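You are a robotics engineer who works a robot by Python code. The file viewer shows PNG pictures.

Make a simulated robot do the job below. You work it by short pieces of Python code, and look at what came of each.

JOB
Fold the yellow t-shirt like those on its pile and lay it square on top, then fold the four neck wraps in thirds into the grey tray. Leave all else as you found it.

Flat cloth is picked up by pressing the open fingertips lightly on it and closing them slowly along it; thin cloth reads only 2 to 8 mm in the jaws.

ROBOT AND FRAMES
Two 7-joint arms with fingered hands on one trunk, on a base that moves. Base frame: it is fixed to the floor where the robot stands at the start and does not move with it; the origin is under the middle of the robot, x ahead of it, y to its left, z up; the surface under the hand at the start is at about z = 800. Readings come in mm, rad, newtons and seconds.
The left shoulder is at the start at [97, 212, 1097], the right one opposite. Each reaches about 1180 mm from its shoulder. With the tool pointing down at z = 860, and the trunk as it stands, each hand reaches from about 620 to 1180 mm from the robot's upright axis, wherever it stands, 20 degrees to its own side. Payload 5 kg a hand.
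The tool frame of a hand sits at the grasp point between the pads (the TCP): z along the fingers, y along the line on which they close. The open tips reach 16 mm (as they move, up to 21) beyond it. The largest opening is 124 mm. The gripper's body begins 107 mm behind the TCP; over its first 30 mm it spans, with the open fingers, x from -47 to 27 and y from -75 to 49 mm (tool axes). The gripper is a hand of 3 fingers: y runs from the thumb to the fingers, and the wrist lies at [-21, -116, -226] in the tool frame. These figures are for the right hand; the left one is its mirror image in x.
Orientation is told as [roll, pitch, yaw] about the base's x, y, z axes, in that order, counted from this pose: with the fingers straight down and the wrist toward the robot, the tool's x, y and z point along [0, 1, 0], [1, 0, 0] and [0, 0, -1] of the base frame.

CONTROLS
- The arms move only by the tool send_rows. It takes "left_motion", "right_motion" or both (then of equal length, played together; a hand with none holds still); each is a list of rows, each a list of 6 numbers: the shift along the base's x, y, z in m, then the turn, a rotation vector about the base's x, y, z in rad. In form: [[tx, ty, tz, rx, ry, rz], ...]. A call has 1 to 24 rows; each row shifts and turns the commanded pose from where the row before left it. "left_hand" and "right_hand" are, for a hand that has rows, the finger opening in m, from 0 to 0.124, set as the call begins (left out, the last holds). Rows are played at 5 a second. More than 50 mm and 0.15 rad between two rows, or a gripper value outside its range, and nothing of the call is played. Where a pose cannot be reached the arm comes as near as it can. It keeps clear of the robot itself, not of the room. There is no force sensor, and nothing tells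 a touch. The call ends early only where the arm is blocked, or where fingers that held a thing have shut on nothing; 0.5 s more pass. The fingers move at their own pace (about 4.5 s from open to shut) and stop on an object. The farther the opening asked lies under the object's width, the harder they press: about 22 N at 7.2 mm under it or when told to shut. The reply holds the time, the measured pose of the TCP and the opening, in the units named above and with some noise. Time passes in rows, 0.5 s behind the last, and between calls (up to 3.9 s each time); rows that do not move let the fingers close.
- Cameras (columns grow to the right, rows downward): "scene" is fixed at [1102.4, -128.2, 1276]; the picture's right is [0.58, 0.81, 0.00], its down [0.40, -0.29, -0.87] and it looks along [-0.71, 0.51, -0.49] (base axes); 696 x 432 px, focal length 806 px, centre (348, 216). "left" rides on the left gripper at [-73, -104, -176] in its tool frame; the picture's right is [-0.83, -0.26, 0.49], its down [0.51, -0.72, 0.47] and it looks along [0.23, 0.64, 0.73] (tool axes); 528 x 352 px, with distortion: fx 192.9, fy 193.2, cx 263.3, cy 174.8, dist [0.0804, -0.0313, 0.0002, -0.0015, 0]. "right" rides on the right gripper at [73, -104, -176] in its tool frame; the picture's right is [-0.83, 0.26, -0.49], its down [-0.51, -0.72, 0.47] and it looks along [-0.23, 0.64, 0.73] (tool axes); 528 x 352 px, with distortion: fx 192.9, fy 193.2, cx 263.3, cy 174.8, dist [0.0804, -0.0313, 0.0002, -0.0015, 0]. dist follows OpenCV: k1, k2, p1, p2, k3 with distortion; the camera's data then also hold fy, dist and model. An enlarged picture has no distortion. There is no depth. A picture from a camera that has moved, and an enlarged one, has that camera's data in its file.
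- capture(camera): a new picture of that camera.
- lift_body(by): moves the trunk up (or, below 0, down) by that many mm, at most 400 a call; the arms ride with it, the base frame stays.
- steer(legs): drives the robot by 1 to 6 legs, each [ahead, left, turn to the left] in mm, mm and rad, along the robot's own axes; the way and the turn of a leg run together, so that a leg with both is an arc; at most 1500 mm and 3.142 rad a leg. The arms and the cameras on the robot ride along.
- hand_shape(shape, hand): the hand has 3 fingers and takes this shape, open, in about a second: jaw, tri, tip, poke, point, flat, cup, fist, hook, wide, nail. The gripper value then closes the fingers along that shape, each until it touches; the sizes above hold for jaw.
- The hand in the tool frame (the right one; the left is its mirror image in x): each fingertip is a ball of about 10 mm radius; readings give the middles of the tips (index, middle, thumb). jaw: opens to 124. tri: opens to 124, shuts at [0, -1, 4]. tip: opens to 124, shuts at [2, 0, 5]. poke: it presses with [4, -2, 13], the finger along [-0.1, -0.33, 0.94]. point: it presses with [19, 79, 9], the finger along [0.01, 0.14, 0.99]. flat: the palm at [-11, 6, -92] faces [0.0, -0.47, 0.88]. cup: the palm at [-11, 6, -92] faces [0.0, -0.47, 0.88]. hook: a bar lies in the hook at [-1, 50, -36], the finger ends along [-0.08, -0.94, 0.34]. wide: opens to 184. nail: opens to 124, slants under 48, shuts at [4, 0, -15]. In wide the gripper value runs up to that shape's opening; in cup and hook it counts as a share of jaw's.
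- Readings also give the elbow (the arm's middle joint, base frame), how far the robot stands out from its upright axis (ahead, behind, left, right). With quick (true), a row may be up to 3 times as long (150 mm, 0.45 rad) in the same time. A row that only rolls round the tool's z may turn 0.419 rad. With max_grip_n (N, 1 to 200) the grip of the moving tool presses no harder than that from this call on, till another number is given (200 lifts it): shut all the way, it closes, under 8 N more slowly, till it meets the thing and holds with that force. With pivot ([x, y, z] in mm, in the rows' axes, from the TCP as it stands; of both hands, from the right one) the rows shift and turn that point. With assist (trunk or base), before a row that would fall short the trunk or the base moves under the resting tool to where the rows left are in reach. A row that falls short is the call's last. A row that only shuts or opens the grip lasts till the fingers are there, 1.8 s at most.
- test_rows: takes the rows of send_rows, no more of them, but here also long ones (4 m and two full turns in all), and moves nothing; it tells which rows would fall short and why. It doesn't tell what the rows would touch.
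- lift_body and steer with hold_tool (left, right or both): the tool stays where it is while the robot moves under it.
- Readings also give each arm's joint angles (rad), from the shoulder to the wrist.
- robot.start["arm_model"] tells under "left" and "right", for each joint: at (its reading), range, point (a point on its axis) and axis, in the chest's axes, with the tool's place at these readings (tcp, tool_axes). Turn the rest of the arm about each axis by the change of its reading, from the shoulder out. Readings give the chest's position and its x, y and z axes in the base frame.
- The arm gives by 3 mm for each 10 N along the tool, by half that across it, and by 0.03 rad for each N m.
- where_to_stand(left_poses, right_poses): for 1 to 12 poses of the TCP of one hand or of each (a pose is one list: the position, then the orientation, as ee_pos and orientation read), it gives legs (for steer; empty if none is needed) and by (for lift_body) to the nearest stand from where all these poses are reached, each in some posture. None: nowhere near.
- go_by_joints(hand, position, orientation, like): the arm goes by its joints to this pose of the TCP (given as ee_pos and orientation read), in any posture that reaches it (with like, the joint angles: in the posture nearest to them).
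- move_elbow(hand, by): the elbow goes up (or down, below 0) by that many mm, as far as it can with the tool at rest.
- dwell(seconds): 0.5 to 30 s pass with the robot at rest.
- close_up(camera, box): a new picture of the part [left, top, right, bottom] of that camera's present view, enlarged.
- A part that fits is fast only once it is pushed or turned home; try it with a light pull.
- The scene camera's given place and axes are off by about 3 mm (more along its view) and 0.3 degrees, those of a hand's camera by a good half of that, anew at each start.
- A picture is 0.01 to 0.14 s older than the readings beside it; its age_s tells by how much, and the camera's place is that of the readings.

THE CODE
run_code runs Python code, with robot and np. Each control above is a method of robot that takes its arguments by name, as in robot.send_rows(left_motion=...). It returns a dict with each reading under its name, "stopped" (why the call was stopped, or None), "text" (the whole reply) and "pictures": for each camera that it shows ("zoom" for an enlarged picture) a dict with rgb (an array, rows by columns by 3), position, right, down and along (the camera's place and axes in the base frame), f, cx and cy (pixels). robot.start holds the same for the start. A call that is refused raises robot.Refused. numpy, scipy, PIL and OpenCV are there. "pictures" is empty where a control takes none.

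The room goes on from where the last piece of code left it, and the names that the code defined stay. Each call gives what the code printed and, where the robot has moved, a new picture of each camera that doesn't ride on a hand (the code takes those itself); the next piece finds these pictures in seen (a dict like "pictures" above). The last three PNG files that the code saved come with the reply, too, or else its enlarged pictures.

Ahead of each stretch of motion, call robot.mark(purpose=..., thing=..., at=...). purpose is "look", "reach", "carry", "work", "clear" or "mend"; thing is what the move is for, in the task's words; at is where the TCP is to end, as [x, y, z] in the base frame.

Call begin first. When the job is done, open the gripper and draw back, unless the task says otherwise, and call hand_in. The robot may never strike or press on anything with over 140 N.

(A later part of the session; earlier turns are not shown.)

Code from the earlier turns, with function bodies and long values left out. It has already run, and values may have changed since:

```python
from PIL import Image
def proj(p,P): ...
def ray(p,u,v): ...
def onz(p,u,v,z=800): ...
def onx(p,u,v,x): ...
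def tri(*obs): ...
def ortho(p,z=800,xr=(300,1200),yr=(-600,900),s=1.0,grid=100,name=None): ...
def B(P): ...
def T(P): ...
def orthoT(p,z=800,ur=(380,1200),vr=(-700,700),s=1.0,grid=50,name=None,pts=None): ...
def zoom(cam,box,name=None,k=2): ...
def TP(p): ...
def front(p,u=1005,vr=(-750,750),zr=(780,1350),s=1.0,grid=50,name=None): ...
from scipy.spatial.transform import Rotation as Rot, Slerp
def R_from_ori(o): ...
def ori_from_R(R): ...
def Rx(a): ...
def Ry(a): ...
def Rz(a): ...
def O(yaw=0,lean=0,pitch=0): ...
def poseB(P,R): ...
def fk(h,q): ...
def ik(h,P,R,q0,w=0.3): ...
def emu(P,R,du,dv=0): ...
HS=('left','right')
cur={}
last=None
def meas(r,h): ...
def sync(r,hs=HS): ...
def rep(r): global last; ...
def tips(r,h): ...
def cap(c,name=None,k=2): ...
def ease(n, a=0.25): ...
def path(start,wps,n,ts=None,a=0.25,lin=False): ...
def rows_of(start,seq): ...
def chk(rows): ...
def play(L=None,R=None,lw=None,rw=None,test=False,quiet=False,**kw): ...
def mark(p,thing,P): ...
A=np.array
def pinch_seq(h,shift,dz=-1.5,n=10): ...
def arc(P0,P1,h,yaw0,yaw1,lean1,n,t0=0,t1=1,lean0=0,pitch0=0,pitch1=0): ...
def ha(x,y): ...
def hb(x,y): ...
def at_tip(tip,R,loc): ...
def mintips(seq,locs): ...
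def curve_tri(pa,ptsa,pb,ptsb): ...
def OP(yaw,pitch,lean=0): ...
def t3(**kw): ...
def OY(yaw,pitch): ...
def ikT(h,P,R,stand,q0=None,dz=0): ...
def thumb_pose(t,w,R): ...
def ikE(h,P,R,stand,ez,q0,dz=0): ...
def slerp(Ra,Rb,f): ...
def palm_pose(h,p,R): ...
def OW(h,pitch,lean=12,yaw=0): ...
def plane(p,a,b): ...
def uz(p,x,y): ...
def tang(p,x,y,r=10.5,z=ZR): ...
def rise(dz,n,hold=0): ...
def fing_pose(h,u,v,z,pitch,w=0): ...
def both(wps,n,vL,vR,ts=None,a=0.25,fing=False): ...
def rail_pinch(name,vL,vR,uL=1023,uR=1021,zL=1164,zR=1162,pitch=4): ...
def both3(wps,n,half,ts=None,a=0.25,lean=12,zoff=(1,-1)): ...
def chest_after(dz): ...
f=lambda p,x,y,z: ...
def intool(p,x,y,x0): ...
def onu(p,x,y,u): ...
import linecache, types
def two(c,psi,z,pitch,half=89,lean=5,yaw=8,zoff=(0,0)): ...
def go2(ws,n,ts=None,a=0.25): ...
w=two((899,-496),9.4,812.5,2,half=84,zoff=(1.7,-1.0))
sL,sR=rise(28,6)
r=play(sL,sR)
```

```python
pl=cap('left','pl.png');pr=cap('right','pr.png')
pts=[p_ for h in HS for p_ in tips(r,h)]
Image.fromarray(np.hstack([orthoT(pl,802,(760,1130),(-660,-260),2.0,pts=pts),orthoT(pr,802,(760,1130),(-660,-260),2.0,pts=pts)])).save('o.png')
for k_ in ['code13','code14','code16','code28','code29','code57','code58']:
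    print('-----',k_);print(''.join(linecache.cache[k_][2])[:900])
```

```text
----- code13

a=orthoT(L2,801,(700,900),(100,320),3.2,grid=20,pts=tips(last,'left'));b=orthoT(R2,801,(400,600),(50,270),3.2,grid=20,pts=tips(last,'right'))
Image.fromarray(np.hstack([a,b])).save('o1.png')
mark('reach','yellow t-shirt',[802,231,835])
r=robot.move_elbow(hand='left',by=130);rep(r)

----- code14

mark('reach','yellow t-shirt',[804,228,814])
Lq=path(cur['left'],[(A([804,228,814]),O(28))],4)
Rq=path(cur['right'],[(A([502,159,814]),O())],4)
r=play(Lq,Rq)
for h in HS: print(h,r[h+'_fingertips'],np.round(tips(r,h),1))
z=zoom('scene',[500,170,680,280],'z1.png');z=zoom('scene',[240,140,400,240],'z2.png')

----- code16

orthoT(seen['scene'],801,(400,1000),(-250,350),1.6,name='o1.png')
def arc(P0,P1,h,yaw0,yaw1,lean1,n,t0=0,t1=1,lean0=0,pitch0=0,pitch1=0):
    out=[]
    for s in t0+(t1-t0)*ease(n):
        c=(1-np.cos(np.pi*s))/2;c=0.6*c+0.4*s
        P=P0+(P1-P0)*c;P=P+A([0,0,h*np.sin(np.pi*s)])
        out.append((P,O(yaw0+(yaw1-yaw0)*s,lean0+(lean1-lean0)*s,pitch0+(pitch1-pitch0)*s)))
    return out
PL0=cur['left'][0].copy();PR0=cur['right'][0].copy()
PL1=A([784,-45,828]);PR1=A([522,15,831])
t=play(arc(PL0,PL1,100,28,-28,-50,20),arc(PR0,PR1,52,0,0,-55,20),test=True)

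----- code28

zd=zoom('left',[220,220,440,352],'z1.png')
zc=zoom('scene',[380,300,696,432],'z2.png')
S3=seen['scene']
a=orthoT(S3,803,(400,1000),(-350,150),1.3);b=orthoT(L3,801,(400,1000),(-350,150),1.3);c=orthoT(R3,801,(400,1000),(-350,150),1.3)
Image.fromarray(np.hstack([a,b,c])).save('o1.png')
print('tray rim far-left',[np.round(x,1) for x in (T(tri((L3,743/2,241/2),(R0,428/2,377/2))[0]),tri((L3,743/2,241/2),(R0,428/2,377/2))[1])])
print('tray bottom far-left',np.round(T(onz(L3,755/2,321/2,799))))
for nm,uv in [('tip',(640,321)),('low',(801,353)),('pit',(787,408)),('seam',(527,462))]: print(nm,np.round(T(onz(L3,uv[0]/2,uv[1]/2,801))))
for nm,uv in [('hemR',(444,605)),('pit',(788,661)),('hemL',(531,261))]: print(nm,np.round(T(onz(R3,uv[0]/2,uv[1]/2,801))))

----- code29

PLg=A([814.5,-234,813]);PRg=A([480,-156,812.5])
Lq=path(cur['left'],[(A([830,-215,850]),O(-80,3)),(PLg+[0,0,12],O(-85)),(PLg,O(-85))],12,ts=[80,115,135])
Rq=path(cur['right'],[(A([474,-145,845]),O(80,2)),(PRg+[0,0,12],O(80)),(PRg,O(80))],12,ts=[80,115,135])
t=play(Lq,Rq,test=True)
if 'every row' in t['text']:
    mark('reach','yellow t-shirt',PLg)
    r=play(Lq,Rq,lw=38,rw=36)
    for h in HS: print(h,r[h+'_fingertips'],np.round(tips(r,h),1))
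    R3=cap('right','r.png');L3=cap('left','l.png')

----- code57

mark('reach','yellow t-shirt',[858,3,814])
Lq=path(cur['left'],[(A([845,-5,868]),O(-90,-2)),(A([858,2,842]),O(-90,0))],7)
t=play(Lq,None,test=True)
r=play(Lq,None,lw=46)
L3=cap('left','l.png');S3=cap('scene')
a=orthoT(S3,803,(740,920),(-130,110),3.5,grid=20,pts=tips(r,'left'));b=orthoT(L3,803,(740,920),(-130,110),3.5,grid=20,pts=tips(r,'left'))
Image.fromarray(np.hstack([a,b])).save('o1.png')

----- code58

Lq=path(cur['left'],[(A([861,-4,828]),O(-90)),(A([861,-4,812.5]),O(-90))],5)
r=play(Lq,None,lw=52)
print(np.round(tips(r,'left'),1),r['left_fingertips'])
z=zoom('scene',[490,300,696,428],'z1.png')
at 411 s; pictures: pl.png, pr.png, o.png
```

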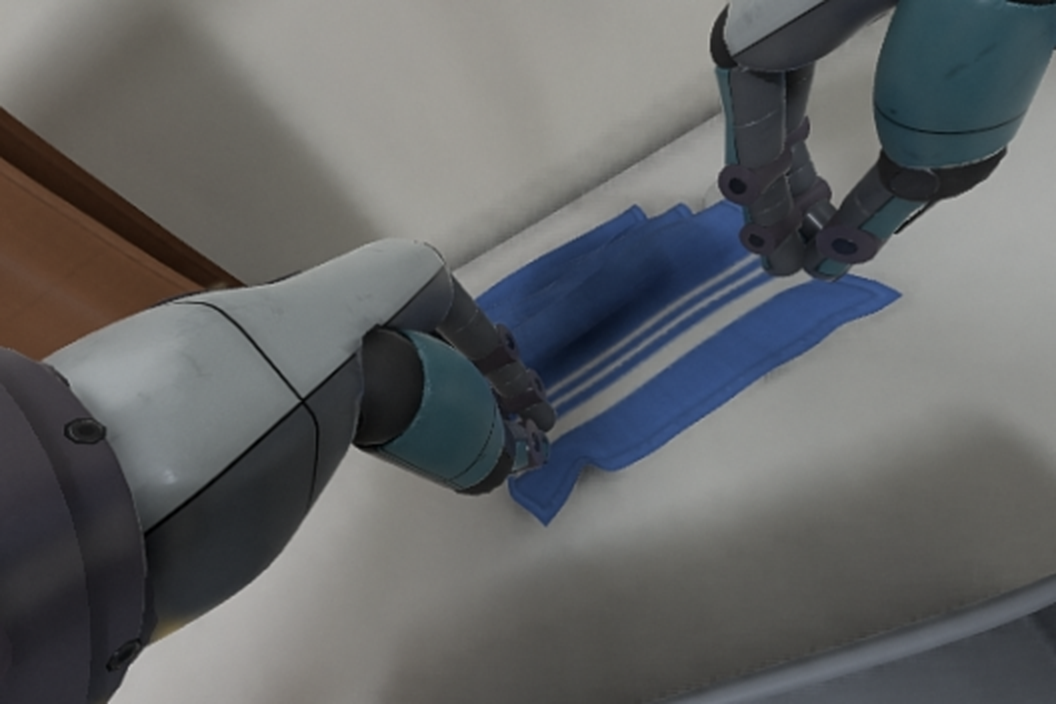

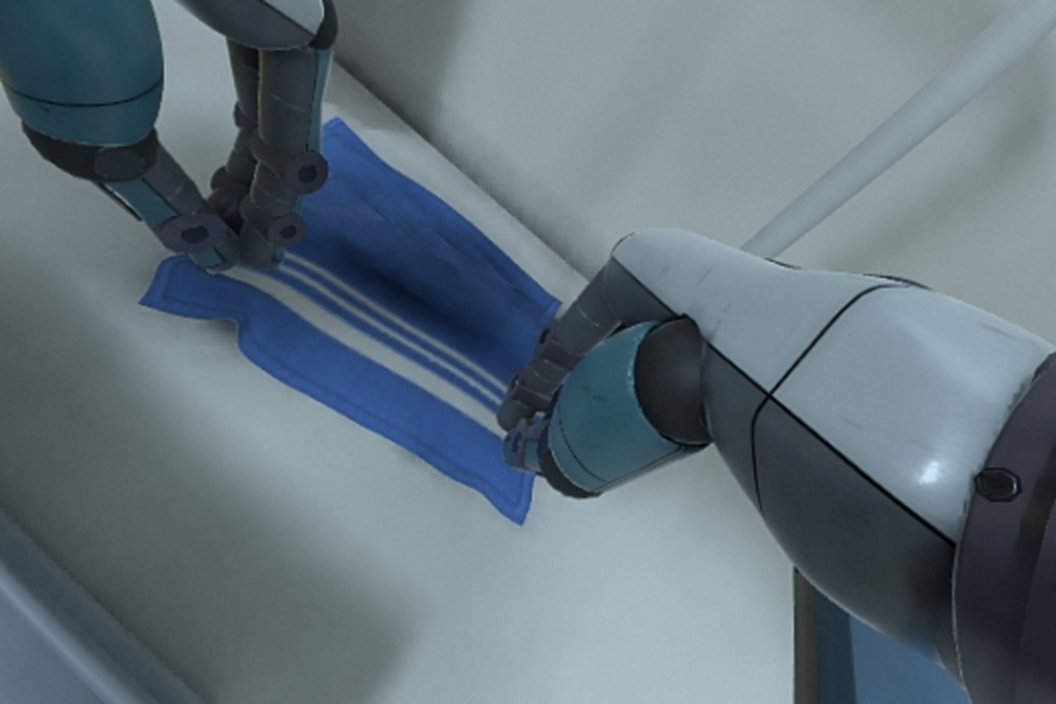

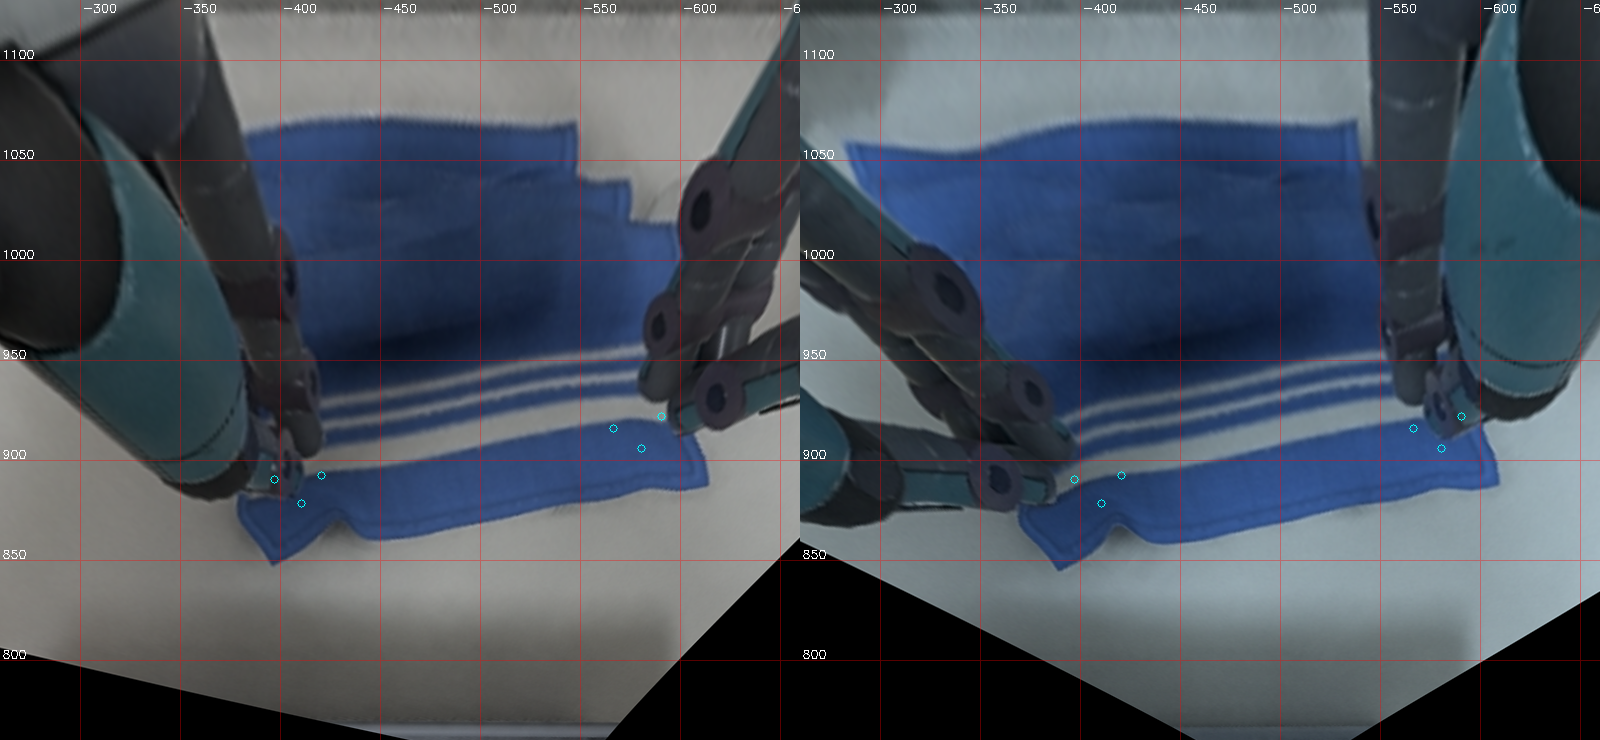

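```python
wa=two((909,-496),8.5,832,0,half=85,lean=3,yaw=11)
w=two((910,-496),8.5,811,-0.7,half=85,lean=3,yaw=11,zoff=(1.0,-1.0))
mark('mend','blue neck wrap: pinch its hem again',w[0][0])
sL,sR=go2([wa,w],12,ts=[7.5,12],a=0.1)
r=play(sL,sR,lw=40,rw=40)
for h in HS: print(h,r[h+'_fingertips'],np.round(tips(r,h),1))
z1=zoom('left',[230,60,490,290],'z1.png');z2=zoom('right',[38,60,298,290],'z2.png')
```

```text
t 414.2 stopped: None
  left [ 897.1 -410.5  814. ] err [-0.3  1.5  2. ] [-0.3 -0.4  0.1] w 39.8 elb [ 498.  -35. 1079.] q [ 2.15  0.36 -1.65  1.3   1.02 -1.07  1.09]
  right [ 922.4 -578.6  811.3] err [-0.1  1.4  1.3] [-0.1 -0.3  0.2] w 40.1 elb [ 427. -836.  978.] q [ 1.86  0.6  -1.1   1.22  1.14 -1.08  0.2 ]
left [[-9.6, 29.8, 5.0], [14.7, 29.1, 3.5], [0.1, -30.9, 2.7]] [[ 926.5 -421.6  809.7]
 [ 926.8 -397.2  809.8]
 [ 866.3 -409.2  811.1]]
right [[8.4, 30.2, 5.1], [-15.0, 30.9, 4.8], [-0.4, -30.8, 4.2]] [[ 948.  -560.3  806.7]
 [ 956.5 -582.1  805.8]
 [ 893.5 -589.2  807. ]]
at 414 s; pictures: scene, z1.png, z2.png
```

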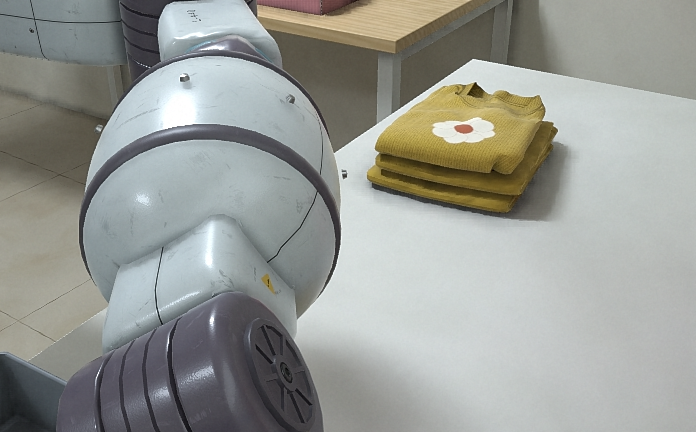

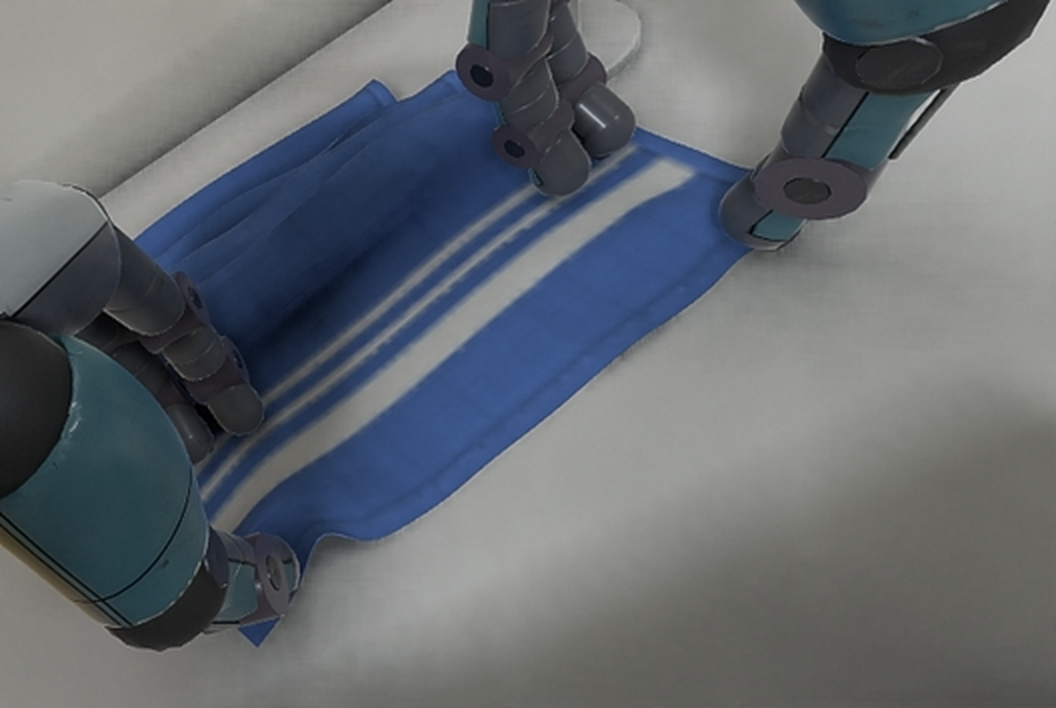

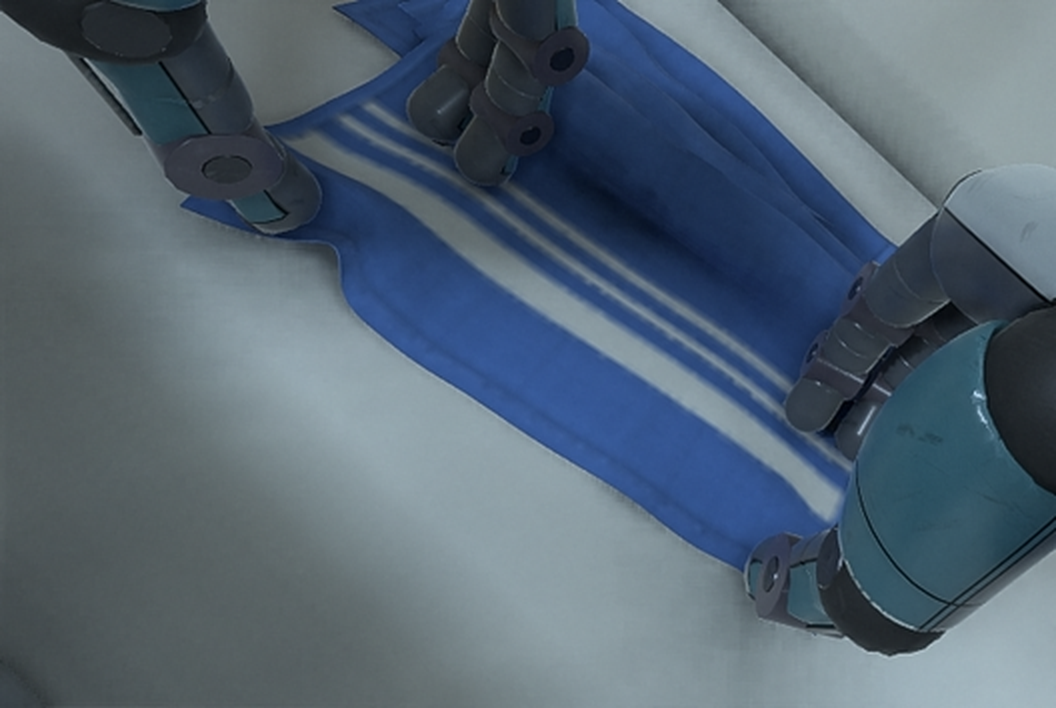

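```python
def flat_close(width,dp=(-1.0,-4.0),dz=(-0.6,-1.8),n=10,anchor=1.0,grip=14):
    out=[]
    for h in HS:
        P,R=cur[h];d=R[:,1].copy();d[2]=0;d/=np.linalg.norm(d);ax=np.cross([0,0,1.],d)
        s=[]
        for i in range(1,n+1):
            k=min(1,max(0,(i-0.3)*5.5/width))
            Rp=Rot.from_rotvec(-ax*np.radians(dp[0]+(dp[1]-dp[0])*k)).as_matrix()@R
            s.append((P-d*anchor*width/2*k+A([0,0,dz[0]+(dz[1]-dz[0])*k]),Rp))
        out.append(s)
    return out
sL,sR=flat_close(40,dp=(-1.5,-3.0))
print(np.round(sL[-1][1][:,1],3),np.round(cur['left'][1][:,1],3))
r=play(sL,sR,lw=0,rw=0,max_grip_n=14)
for h in HS: print(h,r[h+'_fingertips'],np.round(tips(r,h),1))
z1=zoom('left',[230,60,490,290],'z1.png');z2=zoom('right',[38,60,298,290],'z2.png')
```

```text
[ 0.998 -0.043 -0.054] [ 0.999 -0.043 -0.002]
t 416.7 stopped: None
  left [ 876.  -410.8  813.4] err [-1.4  0.3  3.2] [-0.1 -0.1 -0.1] w 0.0 elb [ 496.  -31. 1084.] q [ 2.16  0.37 -1.65  1.33  1.08 -1.11  1.08]
  right [ 903.4 -585.4  811.6] err [-0.3  1.3  3.4] [-0.  -0.2  0. ] w 0.0 elb [ 423. -844.  980.] q [ 1.86  0.62 -1.1   1.25  1.15 -1.14  0.22]
left [[-9.1, 2.0, 5.3], [15.5, 1.9, 4.4], [-0.7, -9.1, 4.0]] [[ 877.4 -420.2  808.5]
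 [ 878.4 -395.6  808. ]
 [ 866.7 -411.3  809.9]]
right [[9.7, 7.2, 5.9], [-16.1, 7.9, 4.9], [-0.4, -10.7, 5.7]] [[ 906.6 -573.7  805.9]
 [ 915.8 -597.8  805.5]
 [ 893.1 -589.2  806.4]]
at 417 s; pictures: scene, z1.png, z2.png
```

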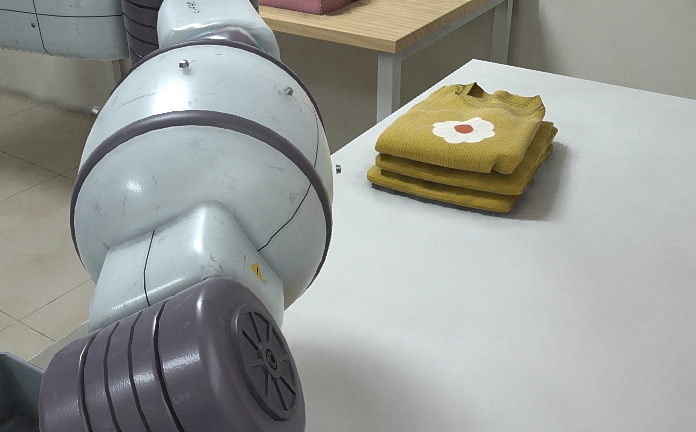

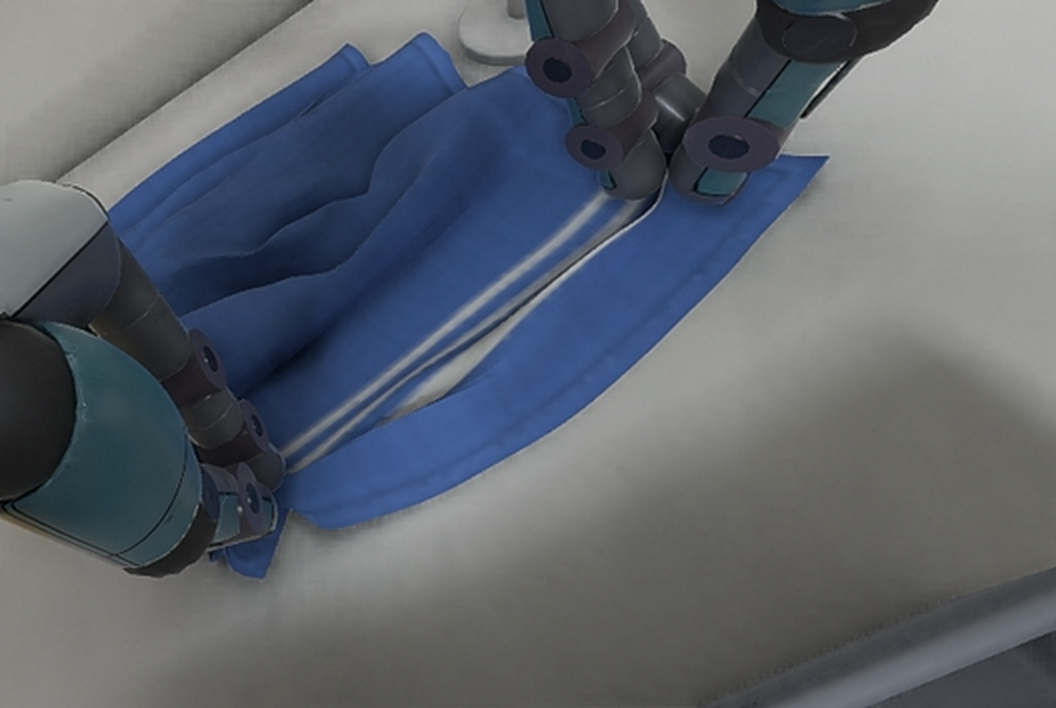

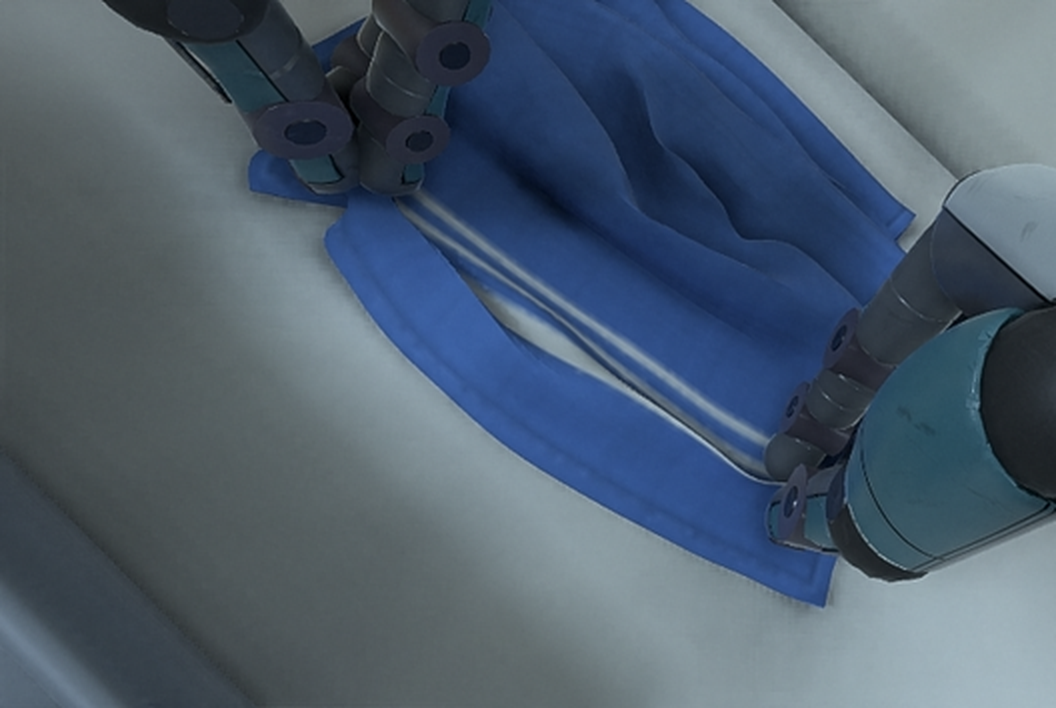

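```python
mark('mend','blue neck wrap: lift its hem',cur['left'][0]+A([0,0,32]))
dz=[3,7,12,18,25,32]
r=play([(cur['left'][0]+A([0,0,d]),cur['left'][1]) for d in dz],[(cur['right'][0]+A([0,0,d]),cur['right'][1]) for d in dz])
for h in HS: print(h,r[h+'_fingertips'])
z1=zoom('left',[230,60,490,290],'z1.png');z2=zoom('right',[38,60,298,290],'z2.png')
```

```text
t 418.6 stopped: None
  left [ 876.2 -409.6  841.7] err [-1.3  1.4 -0.5] [-0.  -0.  -0.1] w 0.0 elb [ 496.  -27. 1096.] q [ 2.19  0.37 -1.63  1.34  1.1  -1.14  1.07]
  right [ 902.6 -585.6  839.8] err [-1.1  1.1 -0.4] [-0.1 -0.1  0. ] w 0.0 elb [ 426. -847.  995.] q [ 1.9   0.63 -1.1   1.26  1.17 -1.18  0.23]
left [[-8.3, 3.9, 4.9], [16.1, 5.4, 2.8], [1.0, -11.1, 4.5]]
right [[9.2, 6.4, 5.2], [-15.8, 5.4, 4.0], [-1.6, -9.9, 5.0]]
at 420 s; pictures: scene, z1.png, z2.png
```

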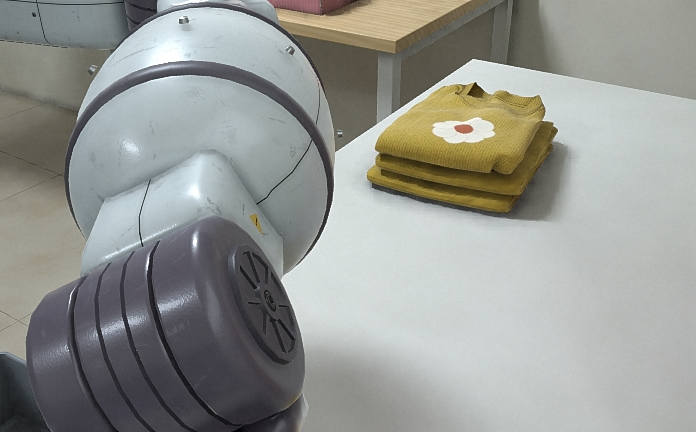

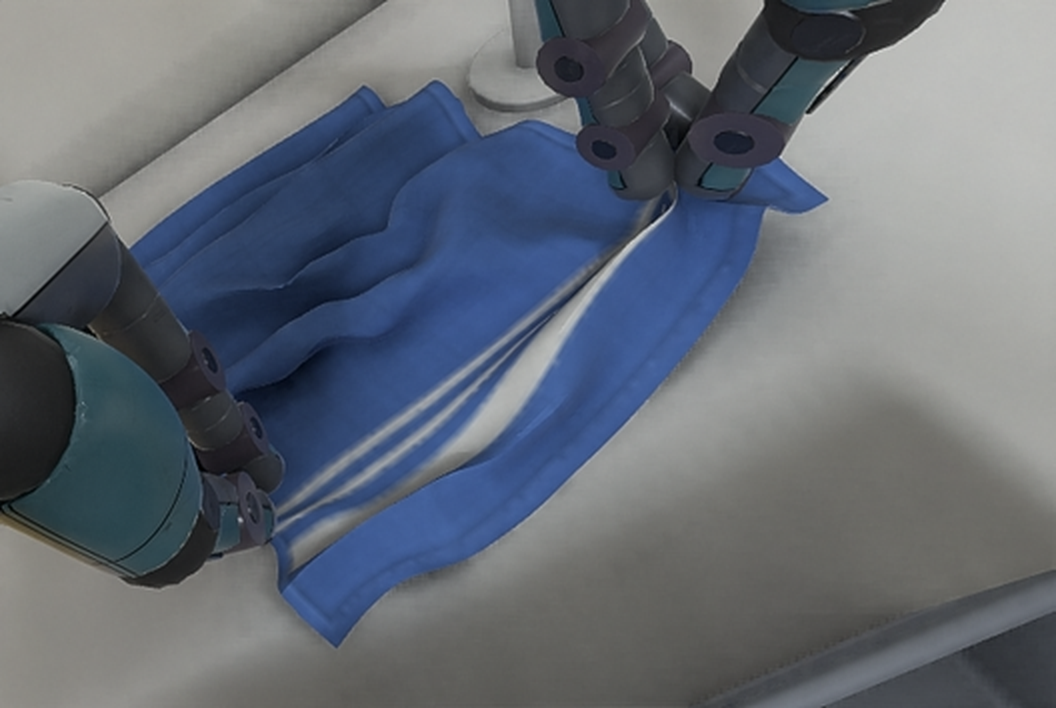

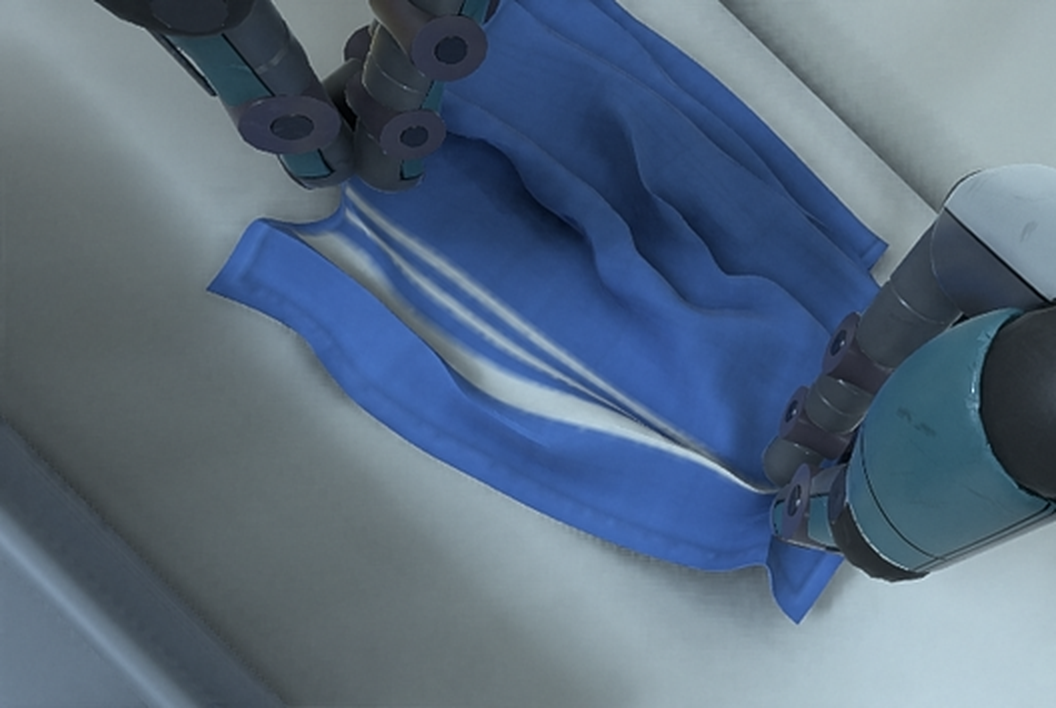

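```python
print('corner',t3(z1=(337,647),z2=(207,290)),'pleat end',t3(z1=(281,592),z2=(260,219)),'pleat mid',t3(z1=(465,465),z2=(458,385)),'stripe end',t3(z1=(290,558),z2=(305,234)))
pl=cap('left','pl.png');pr=cap('right','pr.png')
pts=[p_ for h in HS for p_ in tips(r,h)]
Image.fromarray(np.hstack([orthoT(pl,806,(780,1080),(-660,-300),2.2,pts=pts),orthoT(pr,806,(780,1080),(-660,-300),2.2,pts=pts)])).save('o.png')
z3=zoom('right',[70,90,190,190],'z3.png')
```

```text
corner (array([ 818., -415.,  817.]), [0.6, 0.6]) pleat end (array([ 838., -407.,  828.]), [0.1, 0.1]) pleat mid (array([ 849., -480.,  818.]), [1.2, 1.2]) stripe end (array([ 847., -413.,  823.]), [1.4, 1.4])
at 426 s; pictures: pr.png, o.png, z3.png
```

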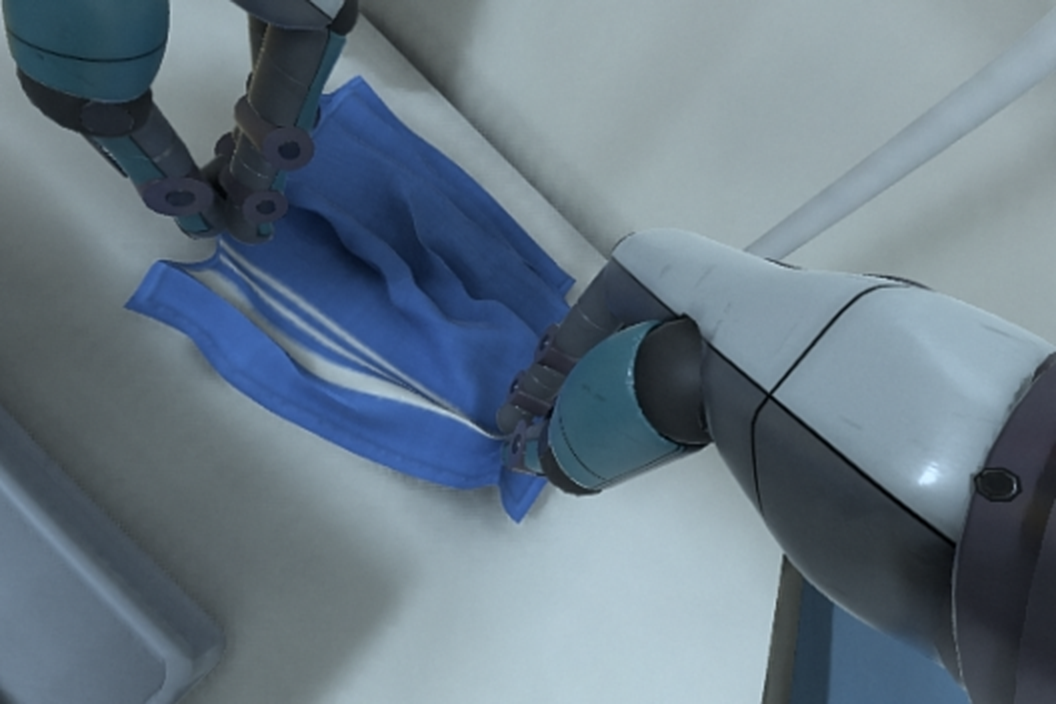

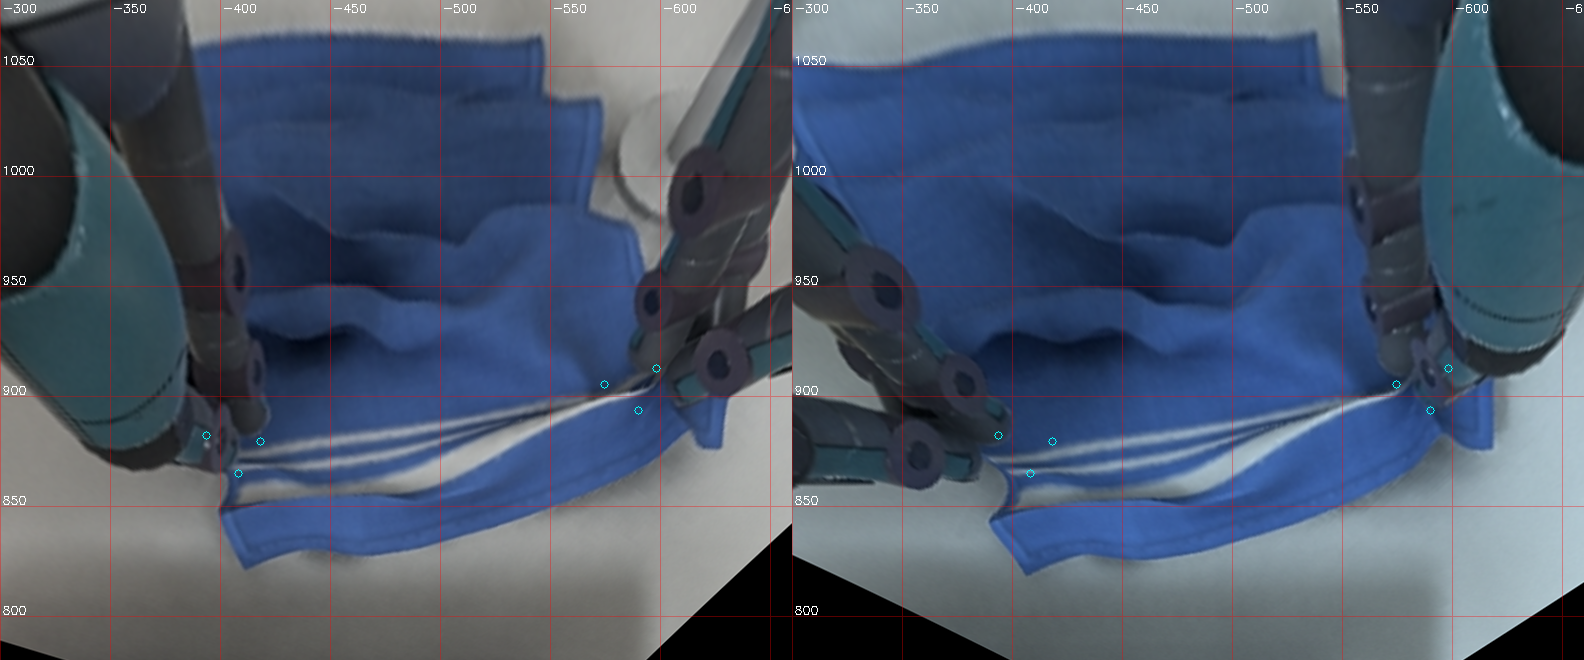

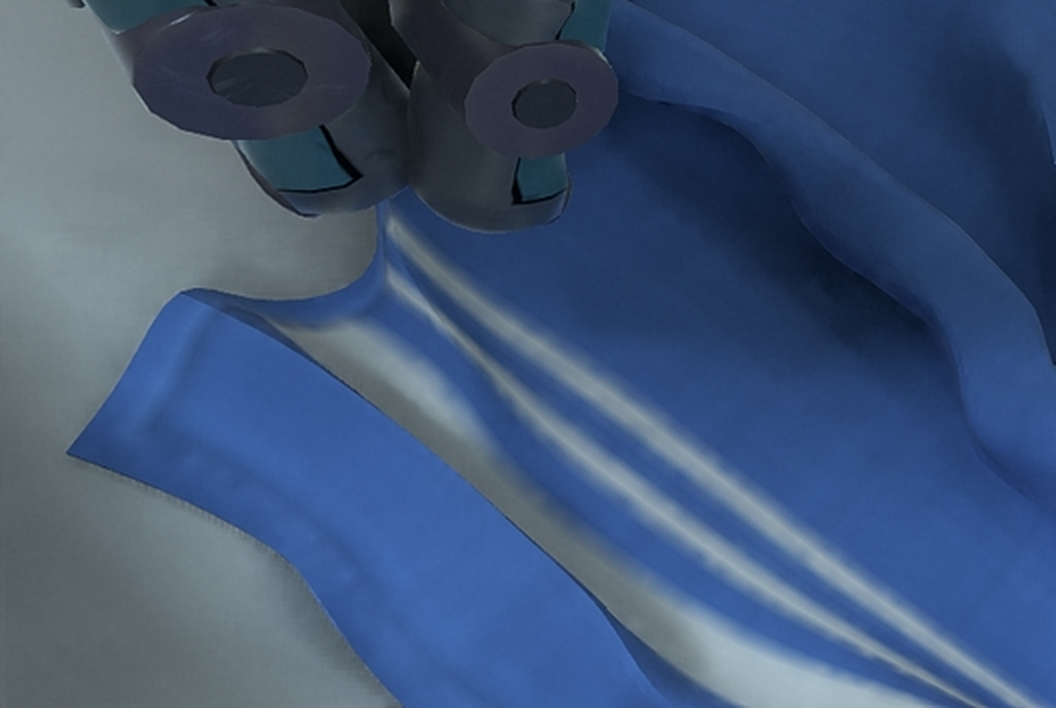

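```python
P,R=meas(last,'left')
print('IP',intool(pr,177,197,-13),'IP back',intool(pr,143,190,-5),'MCP',intool(pr,108,117,-20),'MCP back',intool(pr,22,75,0),intool(pr,45,105,0),intool(pr,8,30,0))
print('tray corner',f(pr,222,635,869),f(pr,5,415,869))
```

```text
IP [-13.  -30.3 -30.6] IP back [ -5.  -36.8 -28.8] MCP [-20.  -44.  -68.6] MCP back [  0.  -54.2 -69.2] [  0.  -51.7 -59.8] [  0.  -54.1 -81.8]
tray corner [ 774. -551.  869.] [ 774. -467.  869.]
at 426 s; pictures: none, as the robot has not moved
```

```python
RL=Rz(11)@OW('left',-2.2,3,11)
mark('mend','blue neck wrap: pinch the pleat at its left corner',A([848,-431,812]))
sL=path(cur['left'],[(A([849,-429,838.]),RL),(A([848,-431,812.]),RL)],13,ts=[8.5,13],a=0.1)
r=play(sL,None,lw=44,quiet=True)
print(r['stopped'],np.round(meas(r,'left')[0]-cur['left'][0],1),np.round(tips(r,'left'),1))
z3=zoom('right',[40,70,200,200],'z3.png')
if not r['stopped']:
    sL,_=flat_close(44,dp=(0,-1),dz=(0,-0.8),anchor=0.0,n=11)
    r=play(sL,None,lw=0,max_grip_n=12)
    print(r['left_fingertips'])
    z2=zoom('right',[40,70,200,200],'z2.png')
```

```text
None [0.4 1.1 2.4] [[ 880.5 -438.5  808.8]
 [ 879.8 -415.3  808.9]
 [ 815.9 -429.7  812.1]]
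t 432.5 stopped: None
  left [ 848.1 -429.8  814.6] err [0.1 1.2 3.4] [-0.1 -0.3 -0. ] w 0.0 elb [ 497.  -28. 1087.] q [ 2.18  0.37 -1.66  1.43  1.03 -1.16  1.23]
  right [ 902.7 -585.7  840.2] err [-1.   1.1  0. ] [-0.1 -0.2  0. ] w 0.0 elb [ 426. -847.  995.] q [ 1.9   0.63 -1.1   1.26  1.17 -1.18  0.23]
[[-8.7, 3.1, 5.1], [15.8, 2.5, 5.3], [-0.3, -14.4, 5.3]]
at 432 s; pictures: scene, z3.png, z2.png
```

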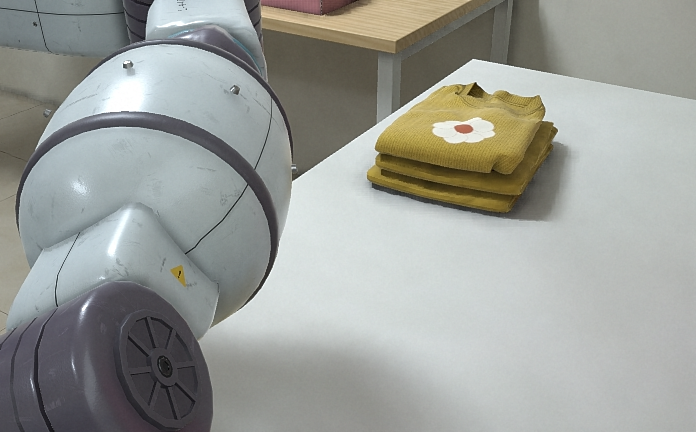

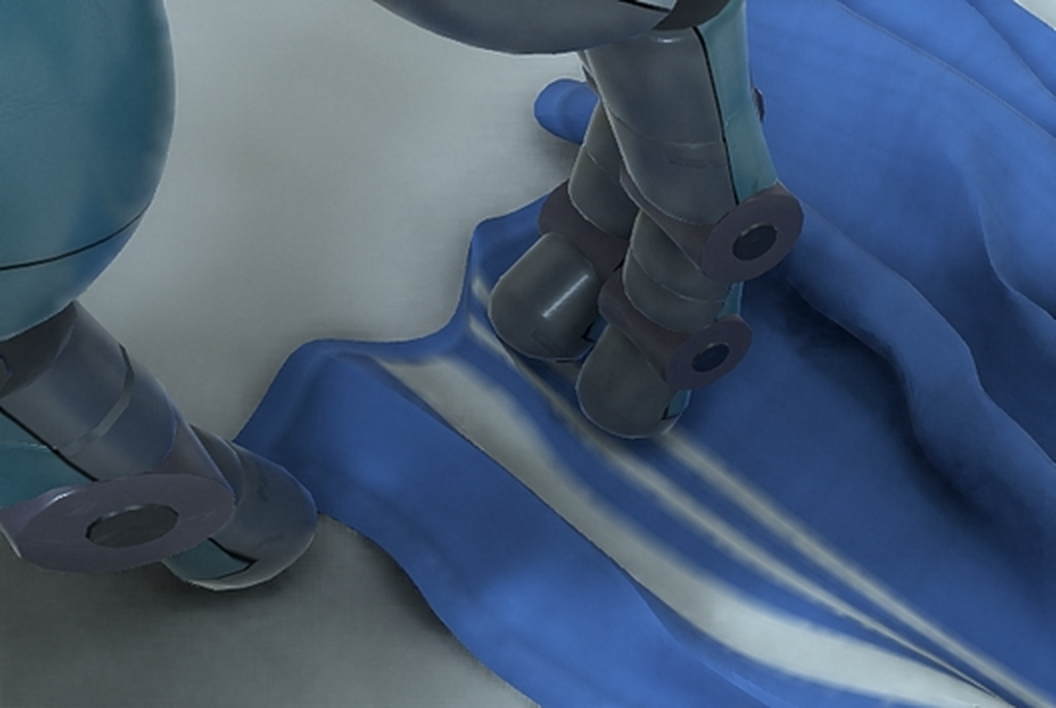

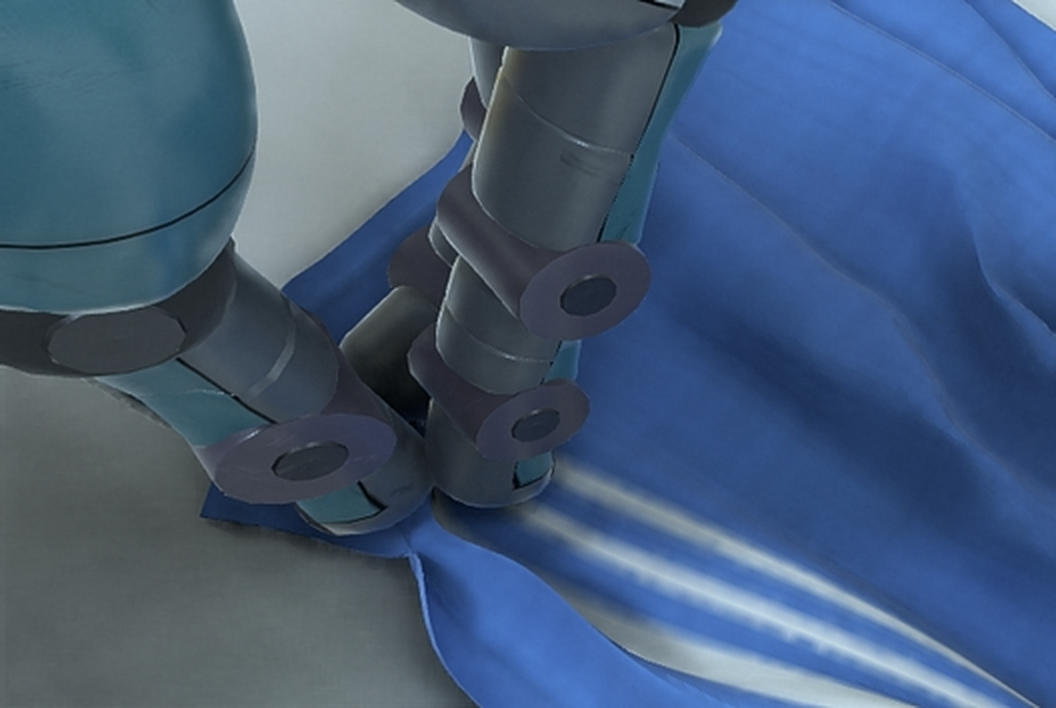

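```python
ws=[((A([851,-428,836.]),cur['left'][1]),(A([901,-587,845.]),cur['right'][1])),
    two((884,-490),10,900,0,half=84,lean=5,yaw=8),two((895,-452),1,1060,3,half=85,lean=7,yaw=4)]
sL,sR=go2(ws[:2],9,ts=[1,2],a=0.2)
mark('mend','blue neck wrap: lift it by the hem to undo the pleats',ws[-1][0][0])
r=play(sL,sR,quiet=True)
print(r['stopped'],r['left_fingertips'],r['right_fingertips'])
pl=cap('left','pl.png');pr=cap('right','pr.png')
```

```text
None [[-9.2, 3.4, 5.1], [16.1, 1.8, 5.1], [1.1, -11.6, 4.5]] [[9.2, 6.4, 5.2], [-15.8, 5.4, 4.0], [-1.5, -8.7, 4.3]]
at 435 s; pictures: scene, pl.png, pr.png
```

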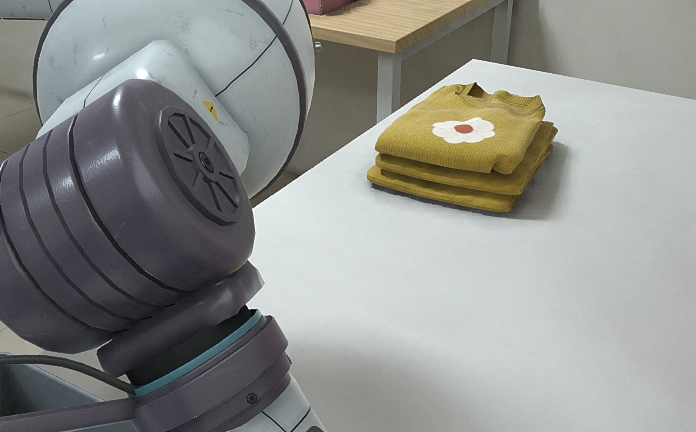

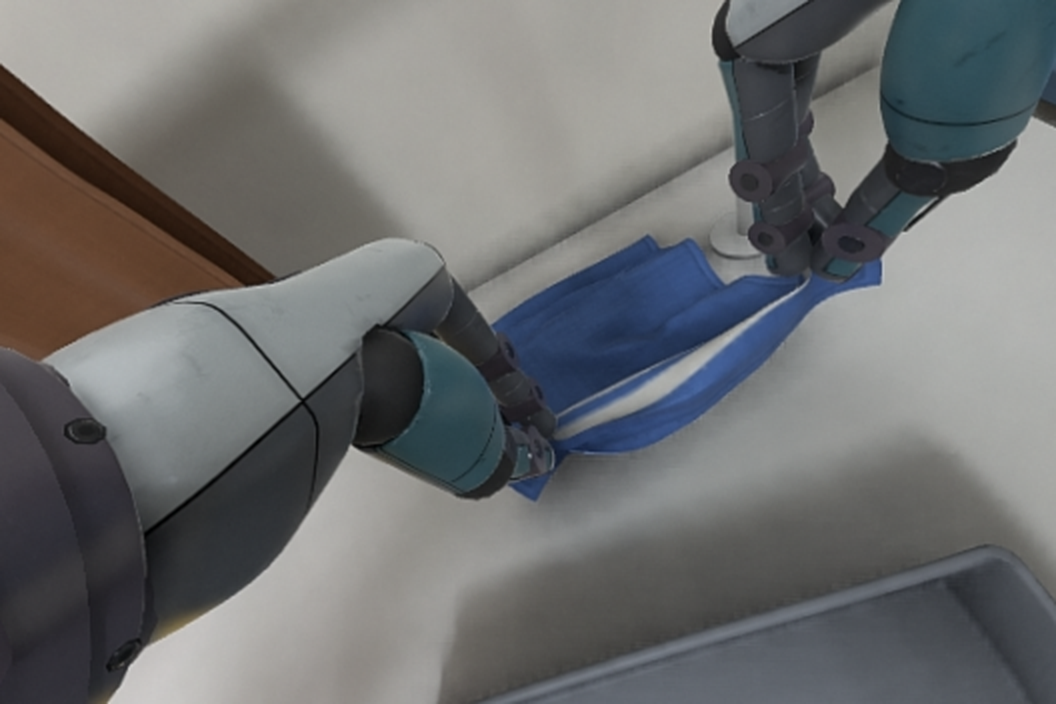

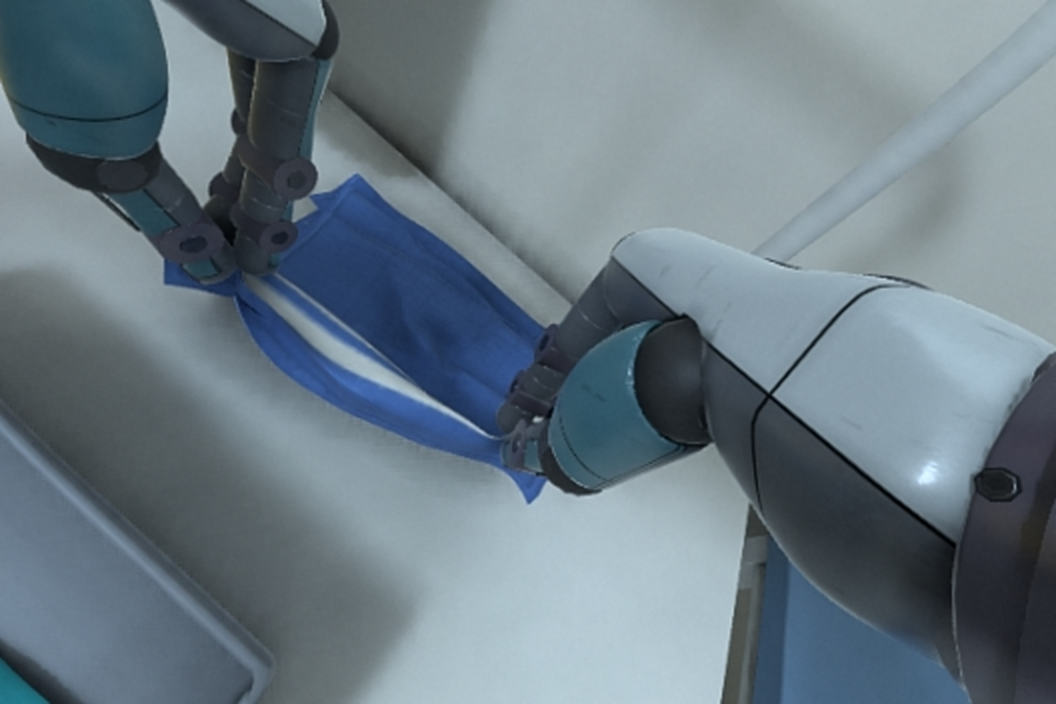

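```python
ws=[two((905,-455),3,1040,2,half=87,lean=7,yaw=4),two((915,-446),0,1085,2,half=88,lean=8,yaw=3)]
sL,sR=go2(ws,11,a=0.25)
r=play(sL,sR)
pl=cap('left','pl.png');pr=cap('right','pr.png')
```

```text
t 437.5 stopped: None
  left [ 914.8 -357.3 1084.2] err [-0.2  0.7 -0.8] [ 0.1 -0.1  0.3] w 0.0 elb [ 478.   -4. 1198.] q [ 2.41  0.42 -1.5   1.23  1.3  -1.22  0.86]
  right [ 915.3 -532.8 1084.9] err [ 0.3  1.2 -0.1] [-0.1 -0.1  0.1] w 0.0 elb [ 460. -810. 1105.] q [ 2.17  0.54 -1.06  1.26  1.1  -1.4   0.61]
at 438 s; pictures: scene, pl.png, pr.png
```

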